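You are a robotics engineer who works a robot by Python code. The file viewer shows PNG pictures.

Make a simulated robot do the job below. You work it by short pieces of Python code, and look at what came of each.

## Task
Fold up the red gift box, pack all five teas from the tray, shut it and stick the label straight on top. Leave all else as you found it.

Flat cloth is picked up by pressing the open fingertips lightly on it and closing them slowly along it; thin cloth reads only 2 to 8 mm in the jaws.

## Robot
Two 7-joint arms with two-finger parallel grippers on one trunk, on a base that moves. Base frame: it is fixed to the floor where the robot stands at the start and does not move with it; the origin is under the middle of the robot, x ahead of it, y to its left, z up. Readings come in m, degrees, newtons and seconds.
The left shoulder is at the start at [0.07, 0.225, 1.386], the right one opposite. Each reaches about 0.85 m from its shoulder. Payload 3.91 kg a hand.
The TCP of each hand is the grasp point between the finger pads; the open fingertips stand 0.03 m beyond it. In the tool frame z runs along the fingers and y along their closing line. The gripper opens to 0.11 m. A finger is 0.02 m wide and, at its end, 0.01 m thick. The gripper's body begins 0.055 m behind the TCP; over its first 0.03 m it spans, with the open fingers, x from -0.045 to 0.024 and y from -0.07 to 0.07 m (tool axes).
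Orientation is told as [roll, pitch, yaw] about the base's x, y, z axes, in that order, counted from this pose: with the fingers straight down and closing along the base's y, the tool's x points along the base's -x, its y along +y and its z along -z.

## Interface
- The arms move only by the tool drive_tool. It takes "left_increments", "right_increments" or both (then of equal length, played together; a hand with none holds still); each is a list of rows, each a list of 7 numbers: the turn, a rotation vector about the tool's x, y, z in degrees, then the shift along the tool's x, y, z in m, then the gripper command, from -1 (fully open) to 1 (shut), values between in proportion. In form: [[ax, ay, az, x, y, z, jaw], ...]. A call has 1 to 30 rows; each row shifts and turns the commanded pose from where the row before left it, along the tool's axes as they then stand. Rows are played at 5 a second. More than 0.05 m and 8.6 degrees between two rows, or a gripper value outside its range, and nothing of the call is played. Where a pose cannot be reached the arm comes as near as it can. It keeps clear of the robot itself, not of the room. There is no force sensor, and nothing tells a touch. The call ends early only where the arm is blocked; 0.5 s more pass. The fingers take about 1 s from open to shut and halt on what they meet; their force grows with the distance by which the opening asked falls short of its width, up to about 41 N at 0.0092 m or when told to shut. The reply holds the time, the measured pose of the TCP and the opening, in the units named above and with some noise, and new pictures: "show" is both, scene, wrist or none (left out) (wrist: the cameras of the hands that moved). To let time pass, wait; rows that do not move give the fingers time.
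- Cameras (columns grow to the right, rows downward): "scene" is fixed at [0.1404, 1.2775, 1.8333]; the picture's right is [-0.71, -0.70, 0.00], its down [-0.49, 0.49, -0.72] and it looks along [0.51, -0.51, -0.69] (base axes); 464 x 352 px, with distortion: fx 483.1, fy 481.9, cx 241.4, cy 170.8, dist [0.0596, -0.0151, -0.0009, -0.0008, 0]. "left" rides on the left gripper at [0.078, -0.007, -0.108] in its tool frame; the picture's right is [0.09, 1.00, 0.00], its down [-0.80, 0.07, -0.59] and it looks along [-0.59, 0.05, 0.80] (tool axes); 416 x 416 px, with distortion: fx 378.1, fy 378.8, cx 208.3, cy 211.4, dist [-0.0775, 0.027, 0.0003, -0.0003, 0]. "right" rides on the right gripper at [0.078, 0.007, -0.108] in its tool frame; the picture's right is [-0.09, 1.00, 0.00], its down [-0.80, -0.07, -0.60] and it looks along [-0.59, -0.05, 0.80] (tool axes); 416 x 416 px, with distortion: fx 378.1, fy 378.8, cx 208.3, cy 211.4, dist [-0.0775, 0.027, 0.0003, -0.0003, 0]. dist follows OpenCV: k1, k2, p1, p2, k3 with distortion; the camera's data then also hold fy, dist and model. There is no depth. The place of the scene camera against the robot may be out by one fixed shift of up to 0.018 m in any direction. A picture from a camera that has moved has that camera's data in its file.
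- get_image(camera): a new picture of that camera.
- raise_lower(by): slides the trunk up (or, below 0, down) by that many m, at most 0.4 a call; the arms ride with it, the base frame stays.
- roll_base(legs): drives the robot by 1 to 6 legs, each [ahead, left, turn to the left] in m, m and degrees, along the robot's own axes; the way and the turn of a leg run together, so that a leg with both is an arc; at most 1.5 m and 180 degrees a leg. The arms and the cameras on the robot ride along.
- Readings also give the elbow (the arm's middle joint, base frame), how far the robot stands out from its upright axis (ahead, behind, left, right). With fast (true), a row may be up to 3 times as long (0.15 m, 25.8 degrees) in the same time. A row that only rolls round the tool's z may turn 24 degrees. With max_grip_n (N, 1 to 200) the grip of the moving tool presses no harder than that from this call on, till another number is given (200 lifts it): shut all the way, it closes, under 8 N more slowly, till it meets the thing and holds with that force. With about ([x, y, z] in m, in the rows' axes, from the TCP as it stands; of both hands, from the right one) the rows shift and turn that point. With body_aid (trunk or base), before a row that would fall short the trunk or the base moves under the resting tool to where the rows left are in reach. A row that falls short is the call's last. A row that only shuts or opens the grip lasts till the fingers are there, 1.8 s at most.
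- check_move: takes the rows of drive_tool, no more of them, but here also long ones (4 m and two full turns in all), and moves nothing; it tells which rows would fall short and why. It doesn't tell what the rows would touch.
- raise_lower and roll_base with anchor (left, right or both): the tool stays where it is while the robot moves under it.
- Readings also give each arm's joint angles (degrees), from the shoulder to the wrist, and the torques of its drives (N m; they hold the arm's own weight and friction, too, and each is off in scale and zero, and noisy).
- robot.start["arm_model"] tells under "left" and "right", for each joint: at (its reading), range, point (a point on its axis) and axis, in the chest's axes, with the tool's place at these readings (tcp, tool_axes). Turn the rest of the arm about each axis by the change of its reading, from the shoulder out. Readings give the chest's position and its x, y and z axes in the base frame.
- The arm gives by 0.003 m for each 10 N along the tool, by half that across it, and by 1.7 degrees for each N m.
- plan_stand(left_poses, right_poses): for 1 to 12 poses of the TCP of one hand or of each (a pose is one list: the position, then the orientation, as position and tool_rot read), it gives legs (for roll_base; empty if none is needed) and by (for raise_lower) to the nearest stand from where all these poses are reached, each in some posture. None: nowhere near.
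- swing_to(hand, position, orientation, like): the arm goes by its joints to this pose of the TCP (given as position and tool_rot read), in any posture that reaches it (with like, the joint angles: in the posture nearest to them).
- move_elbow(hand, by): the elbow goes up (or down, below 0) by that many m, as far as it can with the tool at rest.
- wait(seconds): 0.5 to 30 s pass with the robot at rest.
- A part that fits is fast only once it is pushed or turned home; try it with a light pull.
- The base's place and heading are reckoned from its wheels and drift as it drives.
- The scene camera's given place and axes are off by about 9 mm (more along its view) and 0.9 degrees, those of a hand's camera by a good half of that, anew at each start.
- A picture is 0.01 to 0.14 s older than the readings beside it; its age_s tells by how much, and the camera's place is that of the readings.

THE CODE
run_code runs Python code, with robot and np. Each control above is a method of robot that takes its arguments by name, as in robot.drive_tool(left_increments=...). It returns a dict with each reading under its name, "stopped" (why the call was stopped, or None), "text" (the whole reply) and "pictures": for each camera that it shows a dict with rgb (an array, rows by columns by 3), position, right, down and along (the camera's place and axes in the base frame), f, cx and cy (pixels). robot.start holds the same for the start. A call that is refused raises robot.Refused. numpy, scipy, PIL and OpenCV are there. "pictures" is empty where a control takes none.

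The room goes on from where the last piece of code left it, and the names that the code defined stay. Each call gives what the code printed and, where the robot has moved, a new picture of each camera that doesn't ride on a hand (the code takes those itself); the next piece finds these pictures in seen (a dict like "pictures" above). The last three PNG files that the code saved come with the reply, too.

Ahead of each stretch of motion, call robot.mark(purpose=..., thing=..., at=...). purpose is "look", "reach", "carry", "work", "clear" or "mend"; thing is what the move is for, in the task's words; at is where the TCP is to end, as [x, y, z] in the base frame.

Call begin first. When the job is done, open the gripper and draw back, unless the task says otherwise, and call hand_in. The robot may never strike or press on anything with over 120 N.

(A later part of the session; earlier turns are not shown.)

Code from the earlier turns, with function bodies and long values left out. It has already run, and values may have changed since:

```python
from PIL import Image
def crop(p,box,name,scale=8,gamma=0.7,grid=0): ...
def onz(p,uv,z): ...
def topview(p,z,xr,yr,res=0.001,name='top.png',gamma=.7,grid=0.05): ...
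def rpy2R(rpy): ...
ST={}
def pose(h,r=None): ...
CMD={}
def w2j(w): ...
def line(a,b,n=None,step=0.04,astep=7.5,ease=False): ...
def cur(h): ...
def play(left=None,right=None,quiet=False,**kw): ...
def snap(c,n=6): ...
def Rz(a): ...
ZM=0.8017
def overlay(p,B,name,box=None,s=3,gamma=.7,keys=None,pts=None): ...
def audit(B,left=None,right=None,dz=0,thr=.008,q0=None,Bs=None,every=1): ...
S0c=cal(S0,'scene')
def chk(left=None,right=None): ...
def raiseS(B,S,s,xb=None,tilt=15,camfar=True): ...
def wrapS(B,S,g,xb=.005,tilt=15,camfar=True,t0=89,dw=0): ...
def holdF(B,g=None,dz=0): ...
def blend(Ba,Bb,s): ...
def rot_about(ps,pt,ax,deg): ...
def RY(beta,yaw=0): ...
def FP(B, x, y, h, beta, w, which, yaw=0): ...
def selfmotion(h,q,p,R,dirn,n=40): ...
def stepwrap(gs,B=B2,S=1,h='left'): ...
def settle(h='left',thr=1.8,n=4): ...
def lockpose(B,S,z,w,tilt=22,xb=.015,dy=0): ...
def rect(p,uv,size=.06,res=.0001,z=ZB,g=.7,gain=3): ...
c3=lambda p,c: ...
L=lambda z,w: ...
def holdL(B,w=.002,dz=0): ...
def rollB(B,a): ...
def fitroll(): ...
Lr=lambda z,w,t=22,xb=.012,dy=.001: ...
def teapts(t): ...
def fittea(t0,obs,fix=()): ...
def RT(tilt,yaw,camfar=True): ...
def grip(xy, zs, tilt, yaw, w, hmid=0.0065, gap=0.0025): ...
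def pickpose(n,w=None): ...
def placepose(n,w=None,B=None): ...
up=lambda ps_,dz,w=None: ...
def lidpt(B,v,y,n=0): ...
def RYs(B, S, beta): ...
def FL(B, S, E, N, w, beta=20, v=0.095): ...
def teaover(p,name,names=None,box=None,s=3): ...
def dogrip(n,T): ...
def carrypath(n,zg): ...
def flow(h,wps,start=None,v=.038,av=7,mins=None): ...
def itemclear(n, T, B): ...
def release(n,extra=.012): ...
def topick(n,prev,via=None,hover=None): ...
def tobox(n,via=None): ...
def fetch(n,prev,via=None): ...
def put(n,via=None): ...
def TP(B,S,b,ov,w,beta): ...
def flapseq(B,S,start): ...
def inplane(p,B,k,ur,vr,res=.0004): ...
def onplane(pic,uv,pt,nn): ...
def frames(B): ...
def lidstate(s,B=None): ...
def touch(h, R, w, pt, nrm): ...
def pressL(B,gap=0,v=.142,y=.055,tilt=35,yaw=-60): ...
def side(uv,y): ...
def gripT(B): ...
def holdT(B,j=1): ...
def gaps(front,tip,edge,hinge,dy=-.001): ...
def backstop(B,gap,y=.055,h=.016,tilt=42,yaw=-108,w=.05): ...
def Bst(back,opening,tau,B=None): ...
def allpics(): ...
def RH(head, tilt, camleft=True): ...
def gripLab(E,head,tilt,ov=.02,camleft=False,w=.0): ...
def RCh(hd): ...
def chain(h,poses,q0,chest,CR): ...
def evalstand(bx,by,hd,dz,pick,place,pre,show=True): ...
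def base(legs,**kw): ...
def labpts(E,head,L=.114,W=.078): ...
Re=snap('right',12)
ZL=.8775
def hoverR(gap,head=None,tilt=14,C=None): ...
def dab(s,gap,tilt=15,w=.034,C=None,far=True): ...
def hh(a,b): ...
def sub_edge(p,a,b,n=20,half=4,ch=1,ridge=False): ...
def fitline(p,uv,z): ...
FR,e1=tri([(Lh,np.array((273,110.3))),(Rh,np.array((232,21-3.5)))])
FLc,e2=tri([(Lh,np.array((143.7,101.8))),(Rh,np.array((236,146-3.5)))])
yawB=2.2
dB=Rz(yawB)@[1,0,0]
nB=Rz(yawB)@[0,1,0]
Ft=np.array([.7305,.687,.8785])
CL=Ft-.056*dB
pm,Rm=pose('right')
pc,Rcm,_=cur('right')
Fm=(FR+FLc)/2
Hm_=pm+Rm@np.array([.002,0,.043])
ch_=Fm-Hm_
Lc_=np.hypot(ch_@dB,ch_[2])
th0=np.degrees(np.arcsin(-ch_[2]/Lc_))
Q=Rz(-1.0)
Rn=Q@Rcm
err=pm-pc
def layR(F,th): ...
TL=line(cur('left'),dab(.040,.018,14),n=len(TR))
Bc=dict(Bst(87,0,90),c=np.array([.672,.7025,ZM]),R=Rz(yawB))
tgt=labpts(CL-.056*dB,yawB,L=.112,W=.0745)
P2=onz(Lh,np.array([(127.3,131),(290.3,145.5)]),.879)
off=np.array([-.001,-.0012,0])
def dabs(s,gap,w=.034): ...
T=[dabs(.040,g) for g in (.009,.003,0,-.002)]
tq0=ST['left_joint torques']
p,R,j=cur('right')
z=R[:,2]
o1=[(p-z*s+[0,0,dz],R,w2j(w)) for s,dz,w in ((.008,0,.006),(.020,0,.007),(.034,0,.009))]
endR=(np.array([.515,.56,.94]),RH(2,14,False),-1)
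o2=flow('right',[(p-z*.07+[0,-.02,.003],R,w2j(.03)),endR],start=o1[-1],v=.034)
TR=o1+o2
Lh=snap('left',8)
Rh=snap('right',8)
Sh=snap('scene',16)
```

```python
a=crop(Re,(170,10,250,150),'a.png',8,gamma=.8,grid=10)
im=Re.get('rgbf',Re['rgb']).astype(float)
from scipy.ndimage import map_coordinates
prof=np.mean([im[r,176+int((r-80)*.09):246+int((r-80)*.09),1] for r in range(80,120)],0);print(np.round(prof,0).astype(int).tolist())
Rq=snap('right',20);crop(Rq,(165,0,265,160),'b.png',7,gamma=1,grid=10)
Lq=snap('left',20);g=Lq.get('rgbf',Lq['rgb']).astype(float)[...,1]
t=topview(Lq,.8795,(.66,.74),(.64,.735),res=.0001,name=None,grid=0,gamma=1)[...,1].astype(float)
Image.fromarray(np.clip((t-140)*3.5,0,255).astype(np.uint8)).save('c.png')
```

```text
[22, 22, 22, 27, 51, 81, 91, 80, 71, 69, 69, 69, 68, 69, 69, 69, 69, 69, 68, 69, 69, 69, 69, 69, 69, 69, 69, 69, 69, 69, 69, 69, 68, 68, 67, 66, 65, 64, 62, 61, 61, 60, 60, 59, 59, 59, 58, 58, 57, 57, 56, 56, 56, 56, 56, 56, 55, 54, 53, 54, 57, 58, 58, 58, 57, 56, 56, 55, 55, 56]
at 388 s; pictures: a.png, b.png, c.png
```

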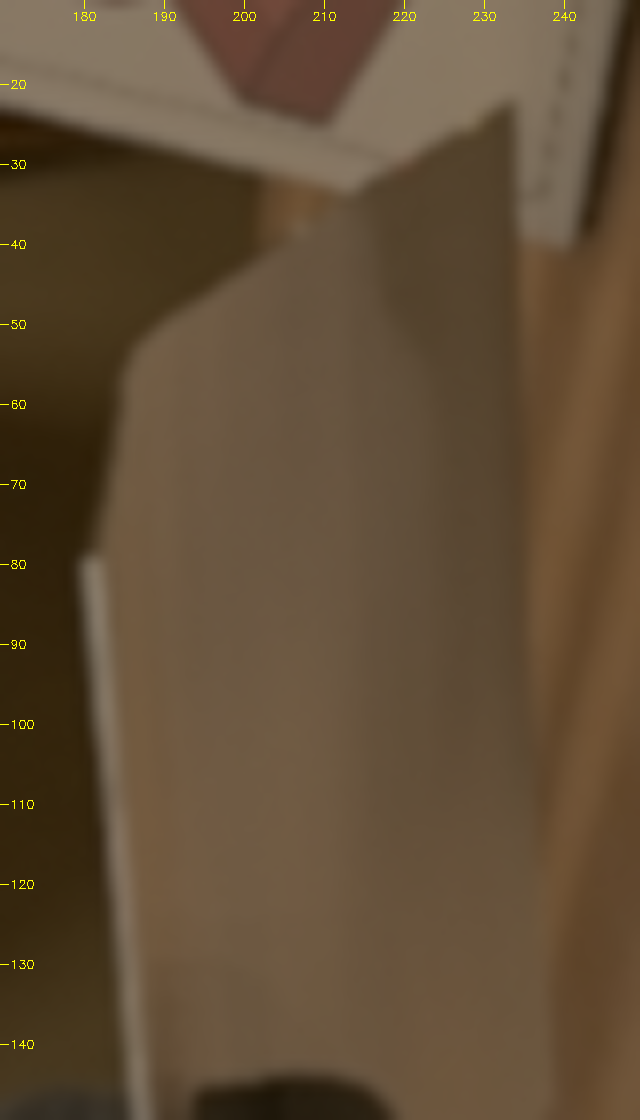

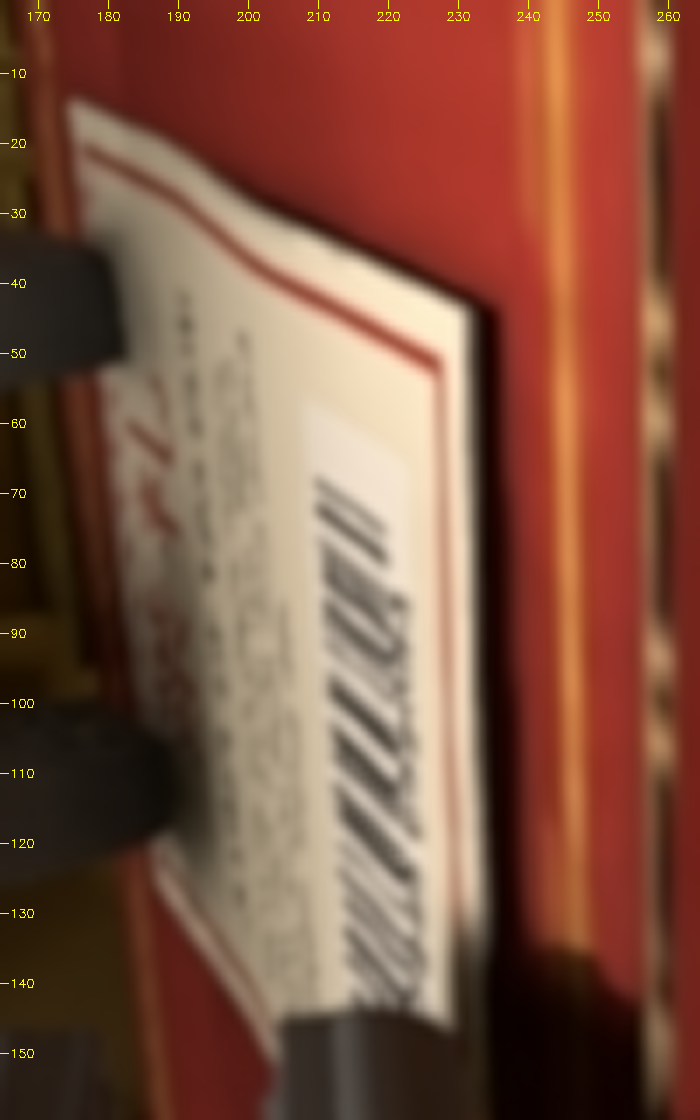

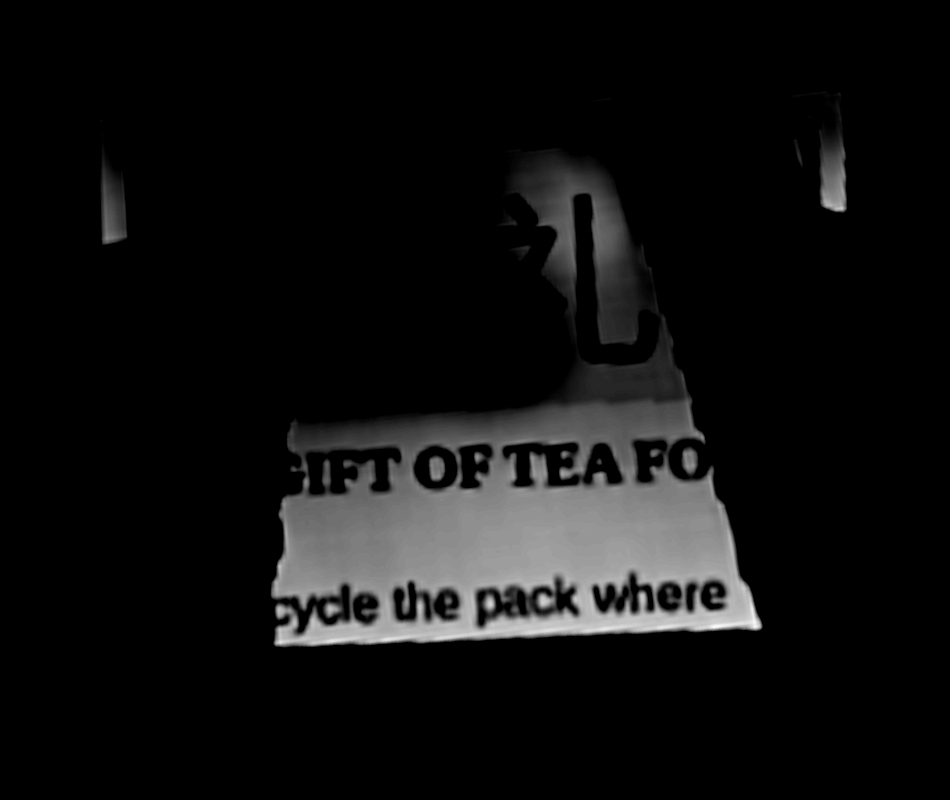

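```python
import matplotlib; matplotlib.use('Agg'); import matplotlib.pyplot as plt
def profile(p,a,b,ptplane,nrm,n=60,half=4,ridge=False):
    im=p.get('rgbf',p['rgb']).astype(np.float32)[...,1];out=[]
    for x in np.linspace(a[0],b[0],n):
        y0=np.interp(x,[q[0] for q in a[2]],[q[1] for q in a[2]]);s=np.linspace(y0-half,y0+half,81)
        v=map_coordinates(im,[s,np.full(81,x)],order=3);g=(v.max()-v) if ridge else np.abs(np.gradient(v));g=np.clip(g-g.max()*.5,0,None)
        out.append((x,(g@s)/g.sum()-3.5))
    return np.array([np.ravel(onplane(p,np.array(u),ptplane,nrm)) for u in out])
fig,ax=plt.subplots(2,1,figsize=(12,9))
P1=profile(Rq,(178,0,[(176.5,21),(190,27.5),(202,38),(227,52)]),(225,0),np.array([.7308,.6496+.0045,.88]),nB,ridge=True,half=3)
ax[0].plot((P1-Ft)@dB*1e3,(P1[:,2]-ZL)*1e3,'.-');ax[0].grid()
pe,Rre=np.array(Re['st']['right_position']),rpy2R(Re['st']['right_tool_rot'])
P2_=profile(Re,(187,0,[(186,53),(192,48),(214,33.5),(233,22)]),(232,0),pe+Rre[:,0]*.04,Rre[:,0],half=3)
Q_=(P2_-pe)@Rre;ax[1].plot(Q_[:,2]*1e3,-Q_[:,1]*1e3,'.-');ax[1].grid()
fig.savefig('a.png')
```

```text
Traceback (most recent call last):
  File "code190", line 1, in <module>
    import matplotlib; matplotlib.use('Agg'); import matplotlib.pyplot as plt
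    ^^^^^^^^^^^^^^^^^
ModuleNotFoundError: No module named 'matplotlib'
at 388 s; pictures: none, as the robot has not moved
```

```python
def profile(p,x0,x1,poly,ptplane,nrm,n=30,half=3,ridge=False):
    im=p.get('rgbf',p['rgb']).astype(np.float32)[...,1];out=[]
    for x in np.linspace(x0,x1,n):
        y0=np.interp(x,[q[0] for q in poly],[q[1] for q in poly]);s=np.linspace(y0-half,y0+half,81)
        v=map_coordinates(im,[s,np.full(81,x)],order=3);g=(v.max()-v) if ridge else np.abs(np.gradient(v));g=np.clip(g-g.max()*.5,0,None)
        out.append((x,(g@s)/g.sum()-3.5))
    return np.array([np.ravel(onplane(p,np.array(u),ptplane,nrm)) for u in out])
P1=profile(Rq,178,225,[(176.5,21),(190,27.5),(202,38),(227,52)],np.array([.7308,.6496+.0045,.88]),nB,ridge=True)
print(np.c_[(P1-Ft)@dB*1e3,(P1[:,2]-ZL)*1e3].round(1).tolist())
Rhh=Rh
pe,Rre=np.array(Re['st']['right_position']),rpy2R(Re['st']['right_tool_rot'])
P2_=profile(Re,187,232,[(186,53),(192,48),(214,33.5),(233,22)],pe+Rre[:,0]*.04,Rre[:,0])
Q_=(P2_-pe)@Rre;print(np.c_[Q_[:,2]*1e3,Q_[:,1]*1e3].round(1).tolist())
```

```text
[[-6.3, 3.7], [-10.7, 3.5], [-14.9, 3.3], [-19.1, 3.1], [-23.4, 3.0], [-27.4, 2.9], [-31.4, 2.8], [-35.5, 2.7], [-40.4, 2.8], [-45.7, 3.1], [-50.8, 3.3], [-55.5, 3.5], [-60.3, 3.8], [-64.7, 4.0], [-68.7, 4.1], [-72.0, 4.1], [-75.1, 4.0], [-77.7, 3.9], [-80.2, 3.8], [-82.7, 3.6], [-84.9, 3.5], [-87.3, 3.3], [-89.7, 3.2], [-92.0, 3.2], [-94.3, 3.1], [-96.6, 3.0], [-98.8, 2.9], [-100.9, 2.8], [-103.1, 2.7], [-105.1, 2.6]]
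[[61.0, 0.6], [63.1, 1.2], [65.2, 1.8], [67.0, 2.4], [68.8, 3.1], [70.1, 3.7], [71.8, 4.4], [74.2, 5.0], [75.6, 5.7], [77.6, 6.4], [78.9, 7.1], [80.7, 7.8], [85.5, 8.6], [86.4, 9.3], [89.4, 10.1], [97.5, 10.9], [97.1, 11.7], [96.5, 12.5], [98.7, 13.3], [100.3, 14.1], [102.0, 15.0], [104.2, 15.8], [105.9, 16.7], [108.4, 17.6], [110.5, 18.5], [112.8, 19.4], [113.9, 20.3], [114.6, 21.2], [119.5, 22.3], [121.9, 23.3]]
at 388 s; pictures: none, as the robot has not moved
```

```python
Rv=RT(0,yawB,True)
def zc(s): return .9098+(s-.02)*.02
def flat(s,g): 
    c=CL+s*dB+off;return (np.array([c[0],c[1],zc(s)+g]),Rv,w2j(.034))
p,R,j=cur('left')
a=flat(.020,.006);R7=RT(7,yawB,True)
TL=[(p+[0,0,.009],R,j),((p+a[0])/2+[0,0,.006],R7,j),a,flat(.020,.002),flat(.020,-.0015),flat(.020,-.0035)]
TR=flow('right',[(CMD['right'][0]-CMD['right'][1][:,2]*.036+[0,-.02,0],CMD['right'][1],w2j(.03)),endR],v=.034)
print(len(TR),audit(Bc,left=TL,right=TR,thr=.004));chk(left=TL,right=TR)
robot.mark(purpose='work',thing='label',at=TL[-1][0].tolist())
play(left=TL,right=TR)
print(ST['left_joint torques'])
Lh=snap('left',8);overlay(Lh,None,'l.png',s=3,pts=tgt)
Rh=snap('right',8);overlay(Rh,None,'r.png',s=3,pts=tgt)
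```

```text
3 left e0.000  [(3, 'f+', 'lid'), (3, 'f-', 'lid')]
4 left e0.000  [(0, 'f+', 'lid'), (0, 'f-', 'lid')]
5 left e0.000  [(-2, 'f+', 'lid'), (-2, 'f-', 'lid')]
6 {'left': array([  91.57082297,   -2.66742343, -118.06932267,   38.76829909,
        -72.64687055,   22.72958687,  -44.06377625]), 'right': array([-10.44520772,  18.61492168, -55.65540948, 120.81374902,
        58.92676133, -20.4858363 , -97.7659435 ])}
every row is in reach
t389.6 left [0.695  0.6845 0.9099] [-0.1, -0.2, -177.6] w 0.0335 err mm [1.5 0.1 3.6] deg [0.1 0.2 0.2] q [96, -2, -127, 46, -66, 30, -36]
t389.6 right [0.512  0.5621 0.9395] [-75.9, -0.1, 92.3] w 0.1098 err mm [-3.   2.1 -0.5] deg [0.1 0.1 0.3] q [-2, 24, -66, 121, 69, -24, -94]
[18.46, -1.09, 3.52, -3.2, 0.09, 0.01, -0.05]
at 390 s; pictures: scene, l.png, r.png
```

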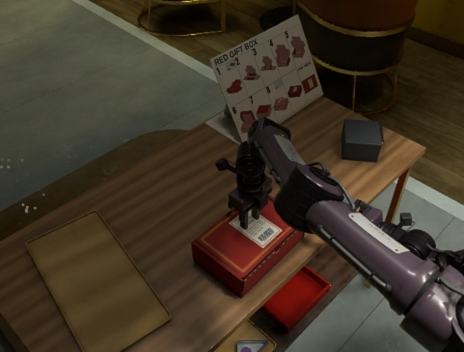

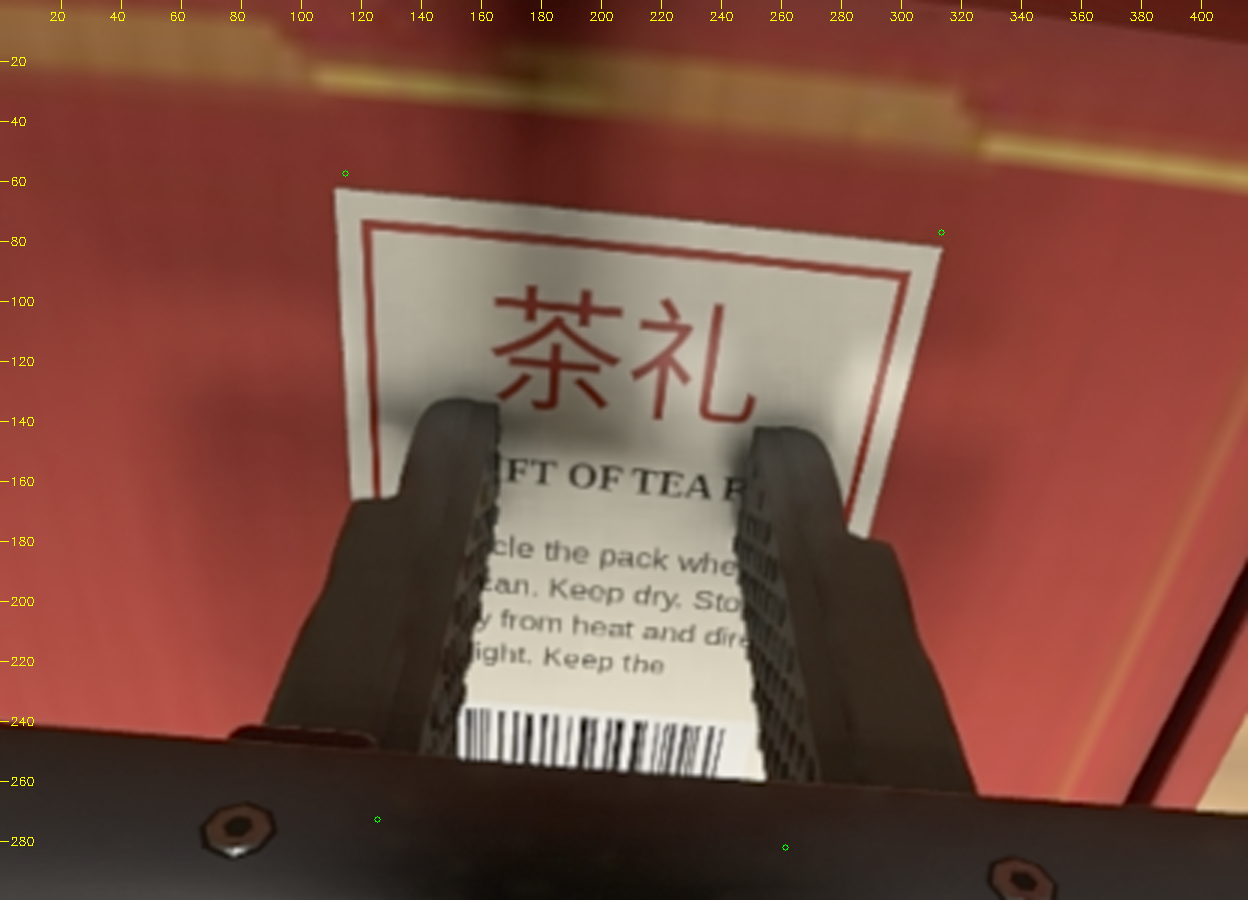

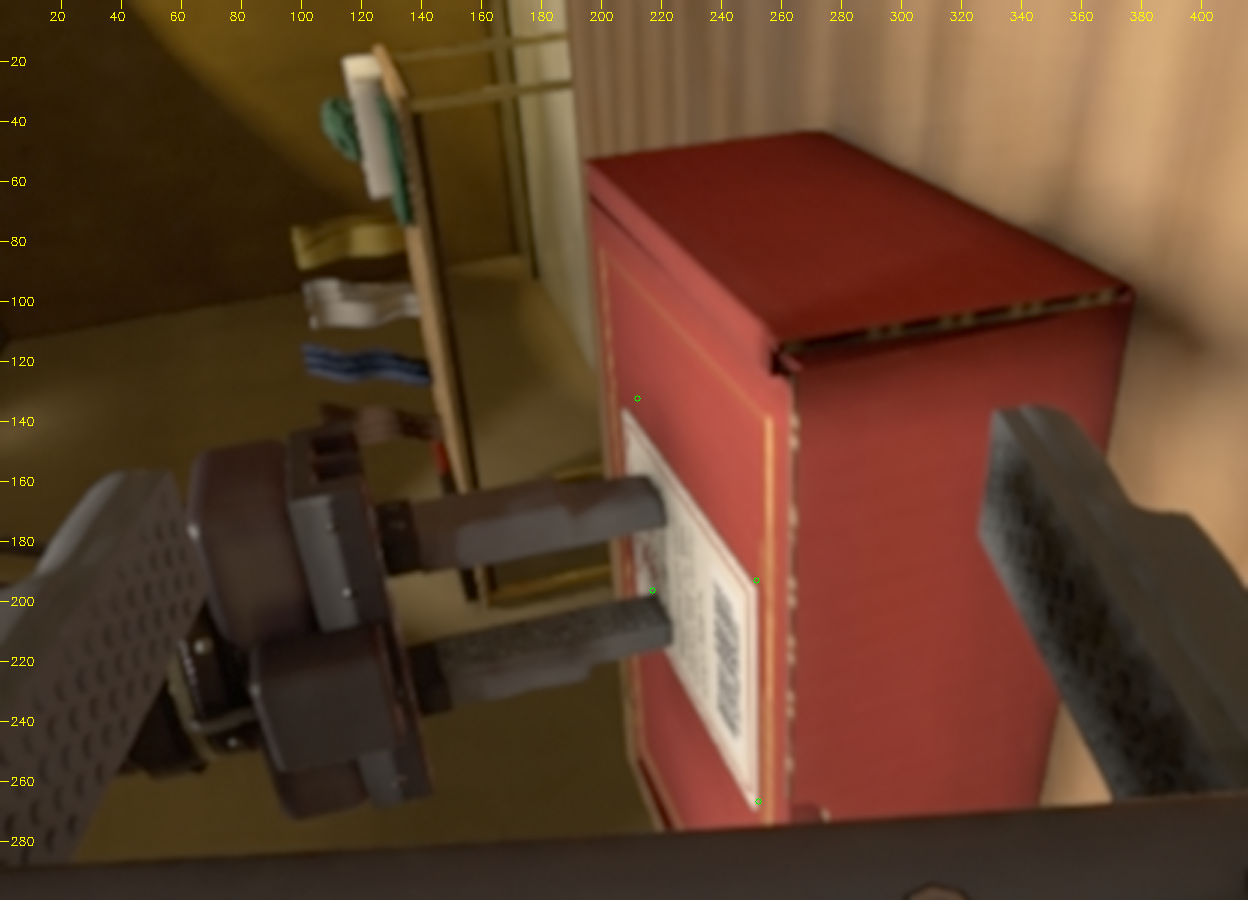

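```python
TL=[];s0=.020
for s in (.003,-.014,-.031,-.047):
    TL+=[flat(s0,.005),flat(s,.0055),flat(s,0),flat(s,-.004),flat(s,-.004),flat(s,-.004)];s0=s
TL=TL[:-1]
print(len(TL),min(hh(t,cur('right')) for t in TL[::3]));chk(left=TL)
robot.mark(purpose='work',thing='label',at=TL[-1][0].tolist())
play(left=TL)
print(ST['left_joint torques'])
Lh=snap('left',8);overlay(Lh,None,'l.png',s=3,pts=tgt)
Rh=snap('right',8);overlay(Rh,None,'r.png',s=3,pts=tgt)
```

```text
23 0.06333175482693978
every row is in reach
t394.4 left [0.6267 0.6832 0.9069] [-0.2, -0.2, -177.6] w 0.0336 err mm [0.1 1.4 2.4] deg [0.2 0.2 0.2] q [99, 10, -118, 72, -67, 16, -25]
[16.69, -0.88, 5.2, -1.86, 0.29, -0.01, -0.15]
at 394 s; pictures: scene, l.png, r.png
```

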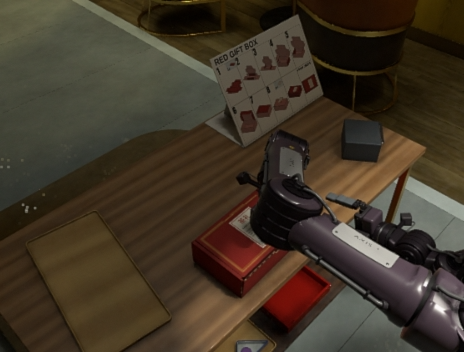

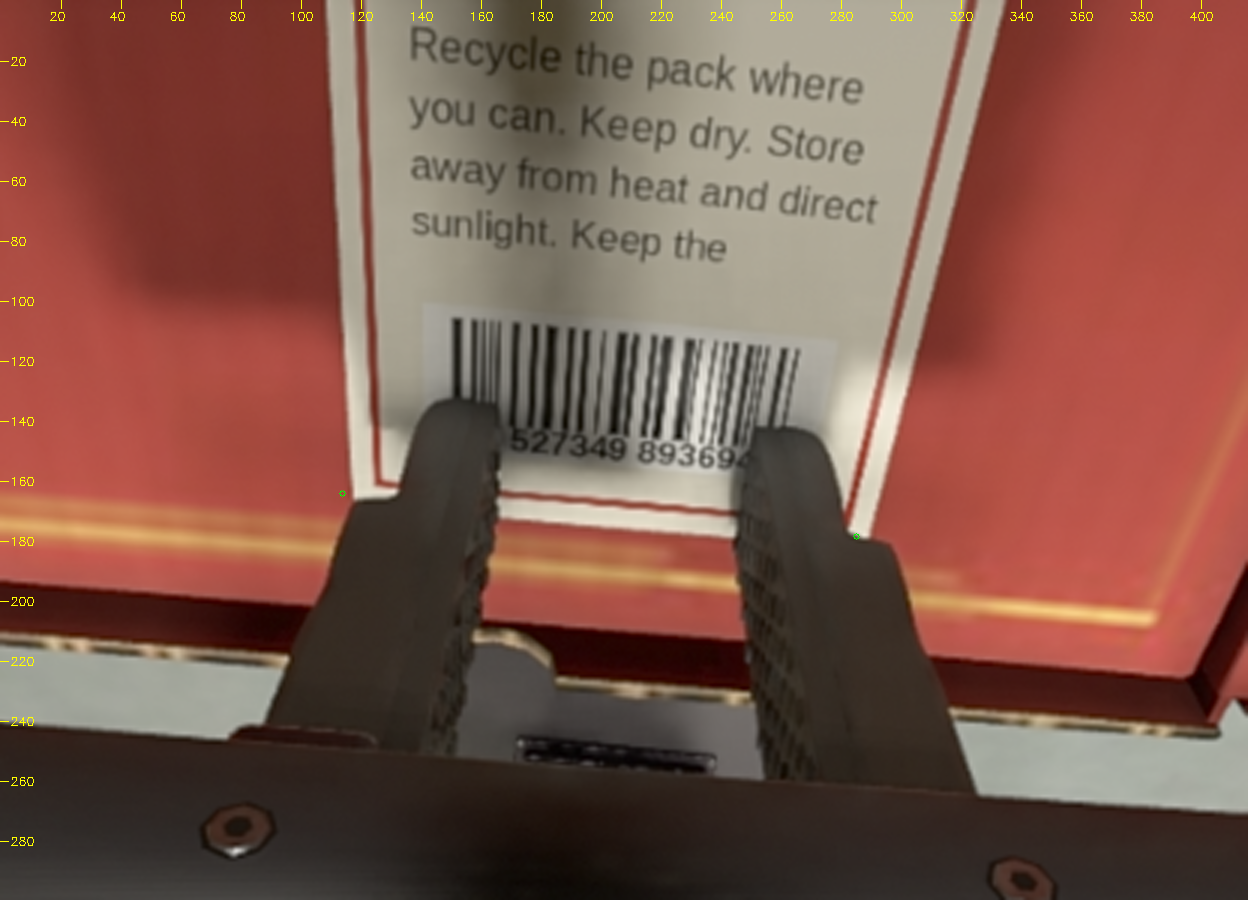

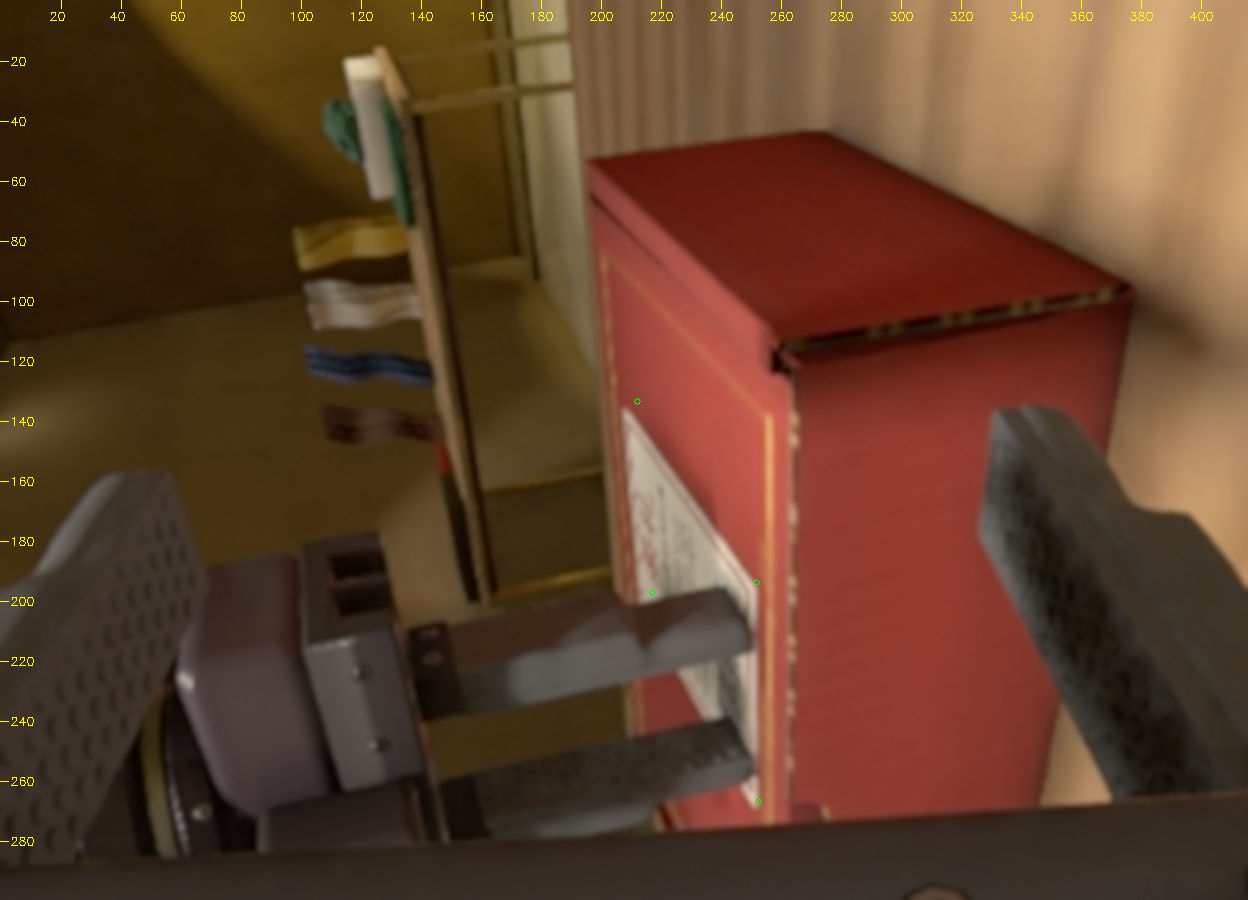

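```python
p,R,j=cur('left')
robot.mark(purpose='work',thing='label',at=(p-[0,0,.0015]).tolist())
play(left=[(p-[0,0,.0015],R,j)]);print(ST['left_joint torques'])
U=(np.array([.640,.70,1.03]),RT(18,yawB,True),-1)
TL=[(p+[0,0,.008],R,j)]+flow('left',[U],start=(p+[0,0,.008],R,j),v=.03)
robot.mark(purpose='clear',thing='label',at=U[0].tolist())
play(left=TL)
Lh=snap('left',20);overlay(Lh,None,'l.png',s=3)
Rh=snap('right',20);crop(Rh,(185,30,385,285),'r.png',5,gamma=.9,grid=20)
topview(Lh,.878,(.57,.78),(.56,.84),res=.00025,name='top.png',grid=.02);
```

```text
t394.6 left [0.6267 0.6832 0.9069] [-0.1, -0.2, -177.6] w 0.0336 err mm [0.1 1.4 3.9] deg [0.1 0.2 0.2] q [99, 10, -118, 72, -67, 16, -25]
[15.96, -1.33, 4.86, -2.1, 0.54, -0.4, -0.06]
t396.2 left [0.6436 0.6999 1.0308] [-0.1, 17.8, -177.6] w 0.1102 err mm [ 3.6 -0.1  0.8] deg [0.1 0.2 0.2] q [114, 20, -114, 91, -69, 5, -18]
at 396 s; pictures: scene, l.png, r.png, top.png
```

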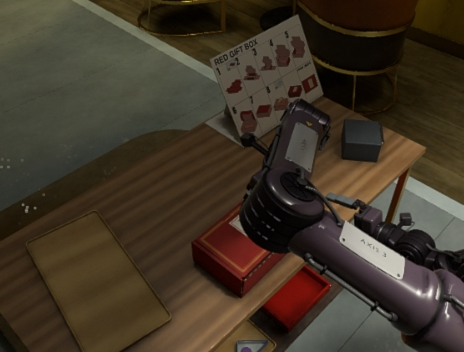

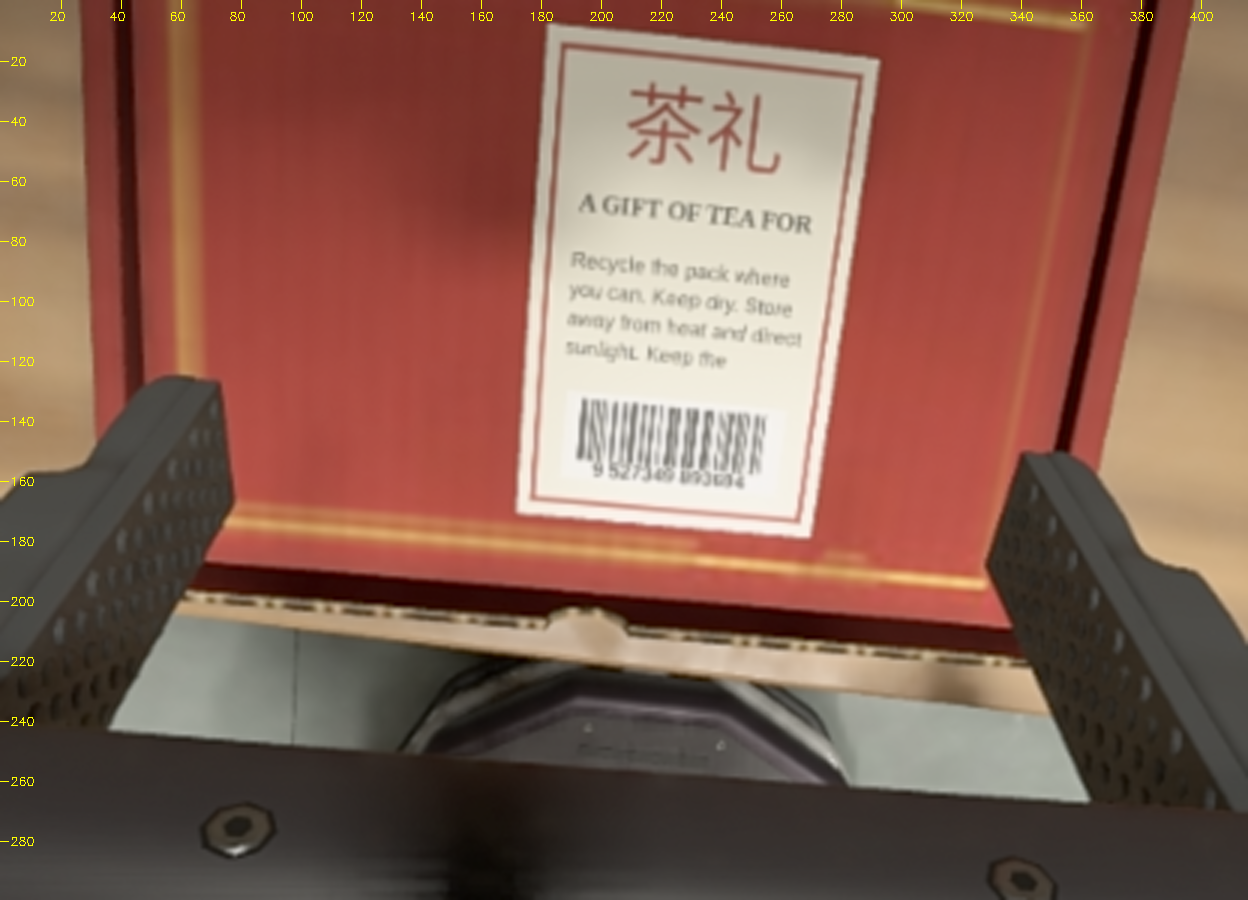

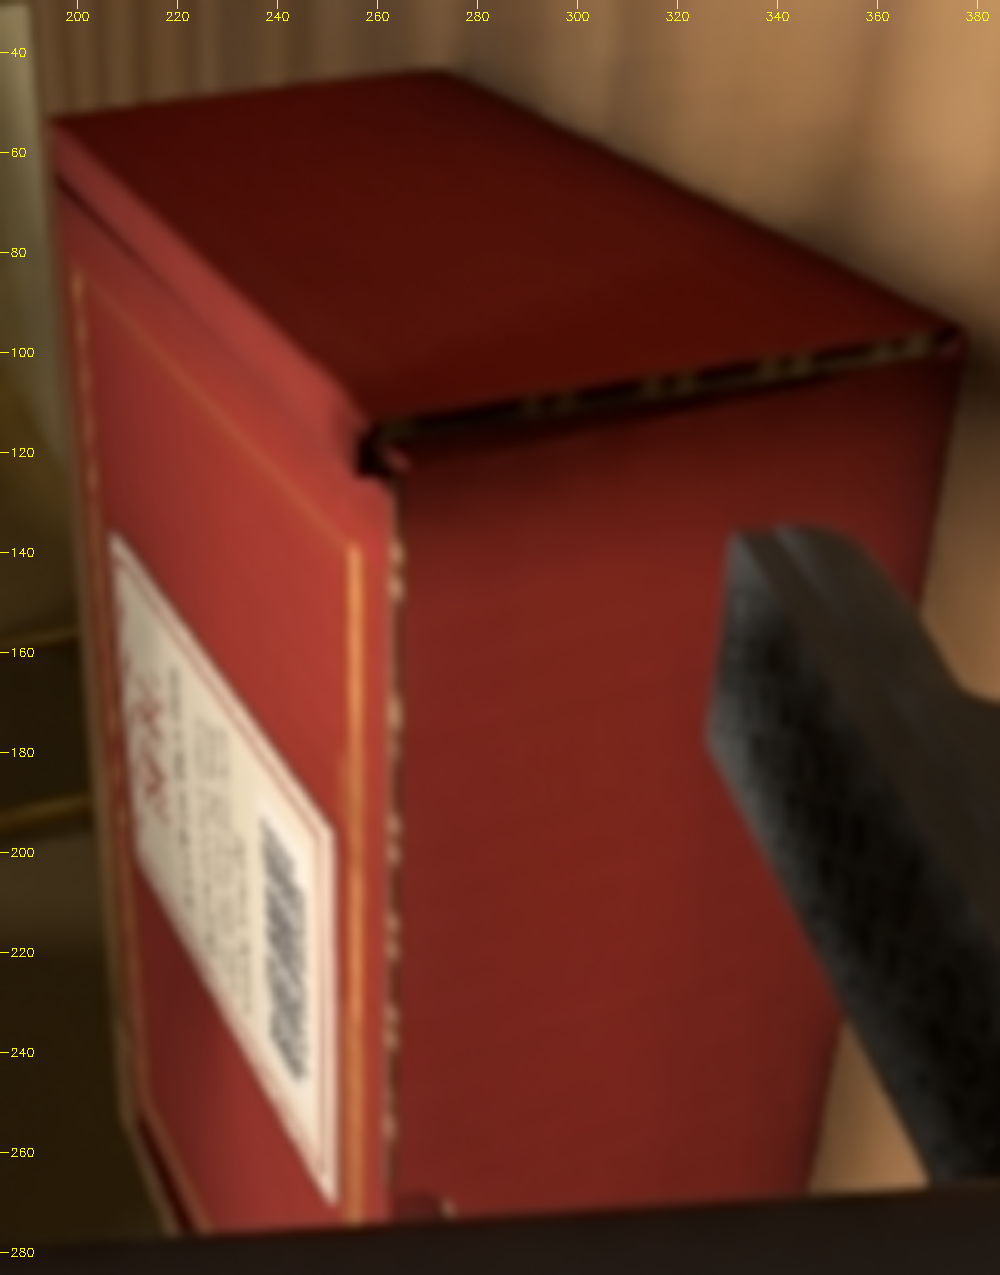

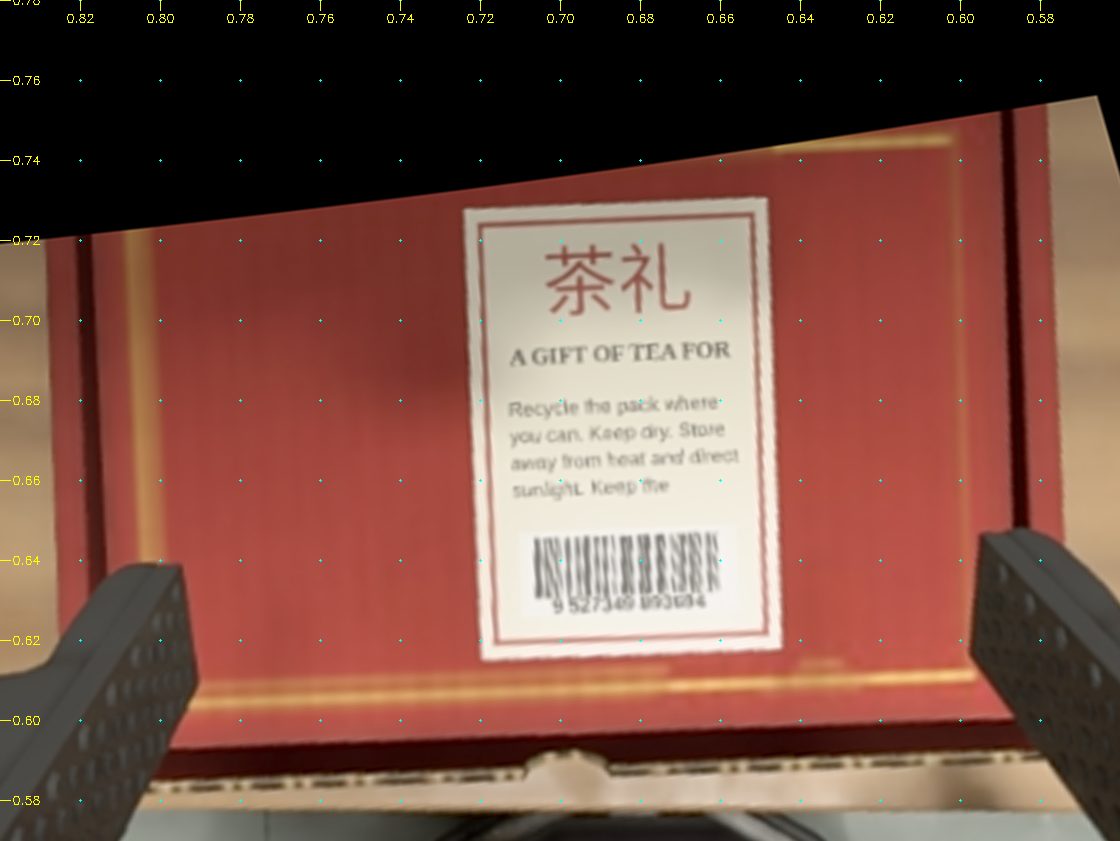

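```python
for nm,a,b,z,rd,ch in (('gold front',(240,187),(320,193.5),.877,True,1),('label near',(176,171),(266,178.3),.877,False,1),('label left',(181.5,16),(172.3,164),.878,False,1),('label right',(291.5,26),(271,172),.878,False,1),('wall right',(395,8),(367,145),.881,False,1),('wall left',(27,10),(31.5,130),.881,False,1)):
    uv=sub_edge(Lh,a,b,ridge=rd,ch=ch,half=3);c,an,sd=fitline(Lh,uv,z);print(nm,c.round(4),round(an,2),round(sd,5))
EL=(np.array([.50,.90,1.10]),RT(25,-10,True),-1);ER=(np.array([.47,.42,1.0]),RH(8,22,False),-1)
TL=flow('left',[EL],v=.034);TR=flow('right',[ER],v=.026)
print(len(TL),len(TR),audit(Bc,left=TL,right=TR,thr=.015))
if chk(left=TL,right=TR):
    robot.mark(purpose='clear',thing='red gift box',at=EL[0].tolist())
    play(left=TL,right=TR)
Sf=snap('scene',20)
a=np.hstack([S0c.get('rgbf',S0c['rgb']),Sf.get('rgbf',Sf['rgb'])]).astype(np.float32)
Image.fromarray(np.clip((a/255)**.7*255,0,255).astype(np.uint8)).resize((1856,704),Image.BICUBIC).save('a.png')
crop(Sf,(180,170,320,310),'s.png',7,gamma=.7,grid=10)
```

```text
gold front [0.6097 0.6346] 2.1 4e-05
label near [0.6163 0.682 ] 2.09 8e-05
label left [0.6728 0.722 ] 2.22 9e-05
label right [0.6764 0.6466] 1.9 5e-05
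wall right [0.7021 0.5777] 2.29 5e-05
wall left [0.6745 0.826 ] 2.02 0.0001
3 right e0.000 [-13, 42, -53, 139, 58, -33, -89] []
4 right e0.000 [-15, 50, -50, 143, 56, -35, -83] []
5 left e0.000 [125, 63, -110, 126, -76, 0, -35] []
5 right e0.028 [-17, 60, -47, 143, 55, -37, -75] []
6 left e0.000 [126, 71, -108, 129, -79, 1, -40] []
6 right e0.057 [-18, 74, -46, 143, 54, -37, -63] []
7 left e0.000 [127, 79, -105, 132, -82, 3, -47] []
8 7 {'left': array([ 126.62583126,   78.63092509, -104.67811414,  131.93145137,
        -82.48495821,    2.58630604,  -46.6926074 ]), 'right': array([-18.3651879 ,  74.13200619, -45.54299614, 143.        ,
        53.80067969, -37.31249589, -62.85471759])}
right hand would fall short: row 6, 7 (row 6: joint 4 at its end (1 is at the shoulder); short by 0.007 m and 0.0 degrees; the last pose is in reach with the trunk moved by 0.05 m; with body_aid the robot looks for a place from which the rows are in reach)
at 396 s; pictures: scene, a.png, s.png
```

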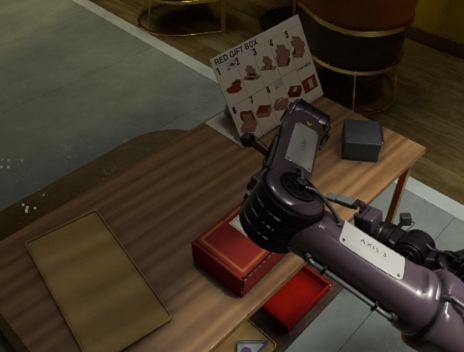

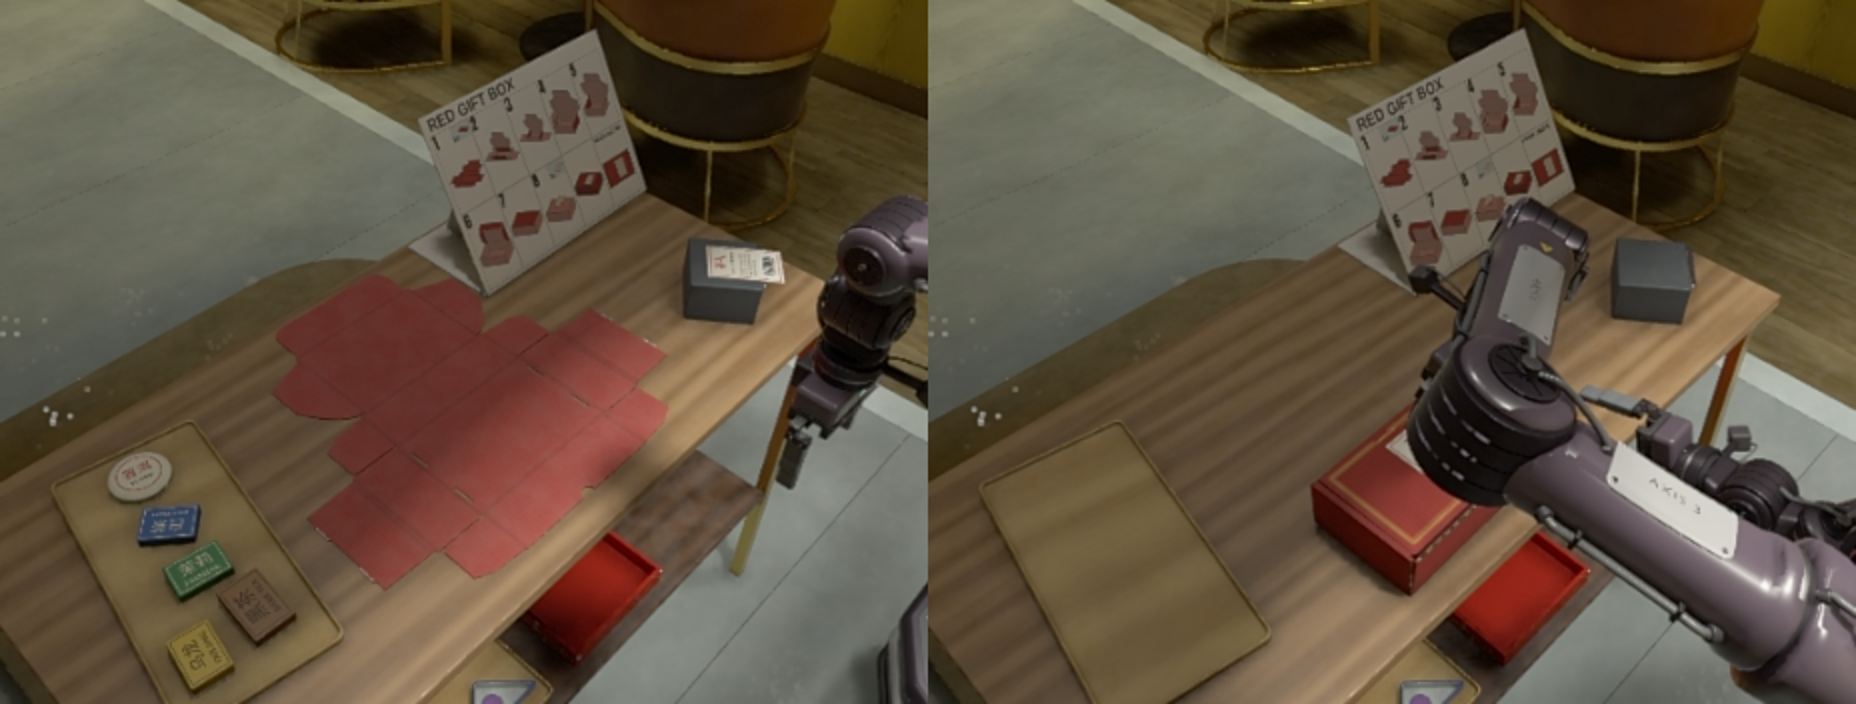

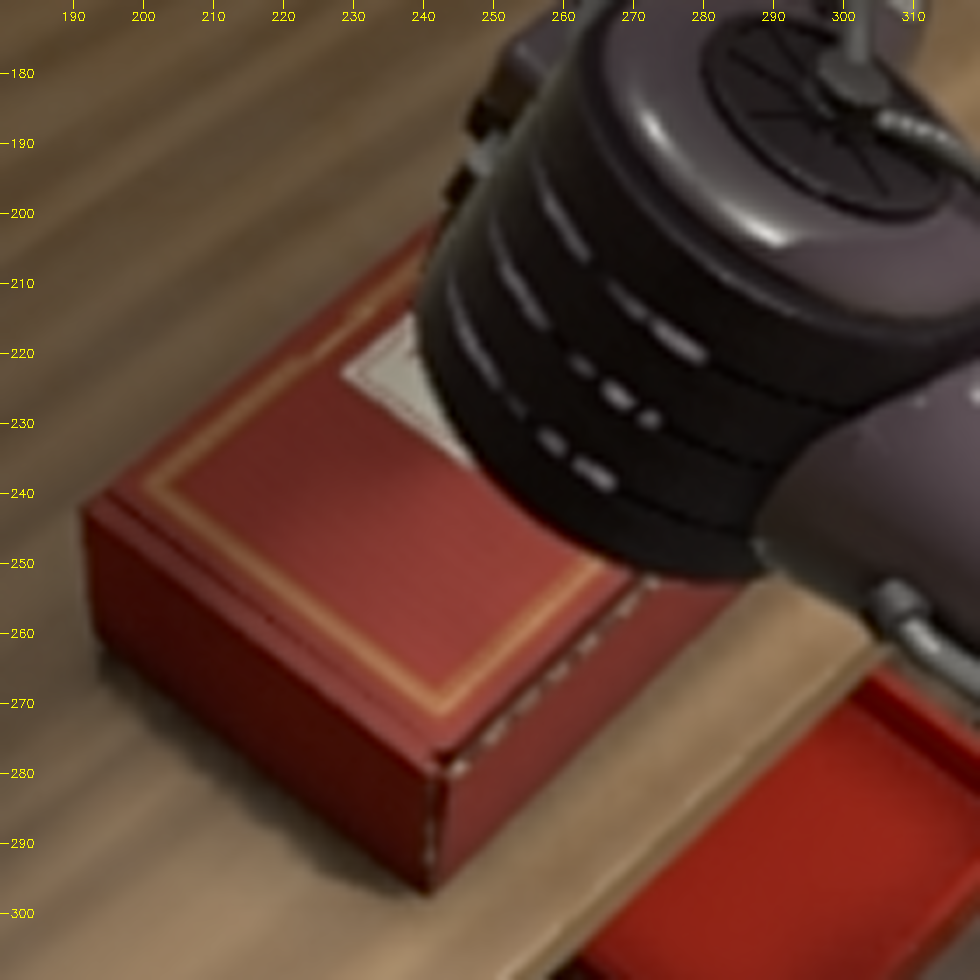

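```python
EL=(np.array([.46,.74,1.02]),RT(8,0,True),-1);ER=(np.array([.47,.43,.93]),RH(22,14,False),-1)
TL=flow('left',[EL],v=.03);TR=flow('right',[ER],v=.024)
print(len(TL),len(TR),audit(Bc,left=TL,right=TR,thr=.015),[round(hh(TL[min(i,len(TL)-1)],TR[min(i,len(TR)-1)]),3) for i in range(7)])
if chk(left=TL,right=TR):
    robot.mark(purpose='clear',thing='red gift box',at=EL[0].tolist())
    play(left=TL,right=TR)
Sf=snap('scene',20)
a=np.hstack([S0c.get('rgbf',S0c['rgb']),Sf.get('rgbf',Sf['rgb'])]).astype(np.float32)
Image.fromarray(np.clip((a/255)**.7*255,0,255).astype(np.uint8)).resize((1856,704),Image.BICUBIC).save('a.png')
crop(Sf,(180,170,320,310),'s.png',7,gamma=.7,grid=10)
Rf=snap('right',10);overlay(Rf,None,'r.png',s=3)
```

```text
7 6 {'left': array([ 121.48918274,   37.34197554, -113.28499541,  129.01326928,
        -71.50969421,    9.01983109,   -1.42179025]), 'right': array([-11.98804778,  75.19906722, -57.08048346, 132.67670164,
        46.33372666, -10.52692075, -52.41565933])} [np.float64(0.104), np.float64(0.118), np.float64(0.138), np.float64(0.161), np.float64(0.186), np.float64(0.212), np.float64(0.22)]
every row is in reach
t398.7 left [0.4605 0.7388 1.0212] [-0.4, 7.9, -179.6] w 0.1102 err mm [ 0.5 -1.2  1.2] deg [0.4 0.1 0.5] q [123, 35, -114, 129, -71, 10, 0]
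t398.7 right [0.4673 0.4304 0.9285] [-76.1, -0.2, 111.9] w 0.1098 err mm [-2.7  0.4 -1.5] deg [ 0.2 -0.  -0.1] q [-8, 76, -63, 132, 49, -10, -52]
at 399 s; pictures: scene, a.png, s.png, r.png
```

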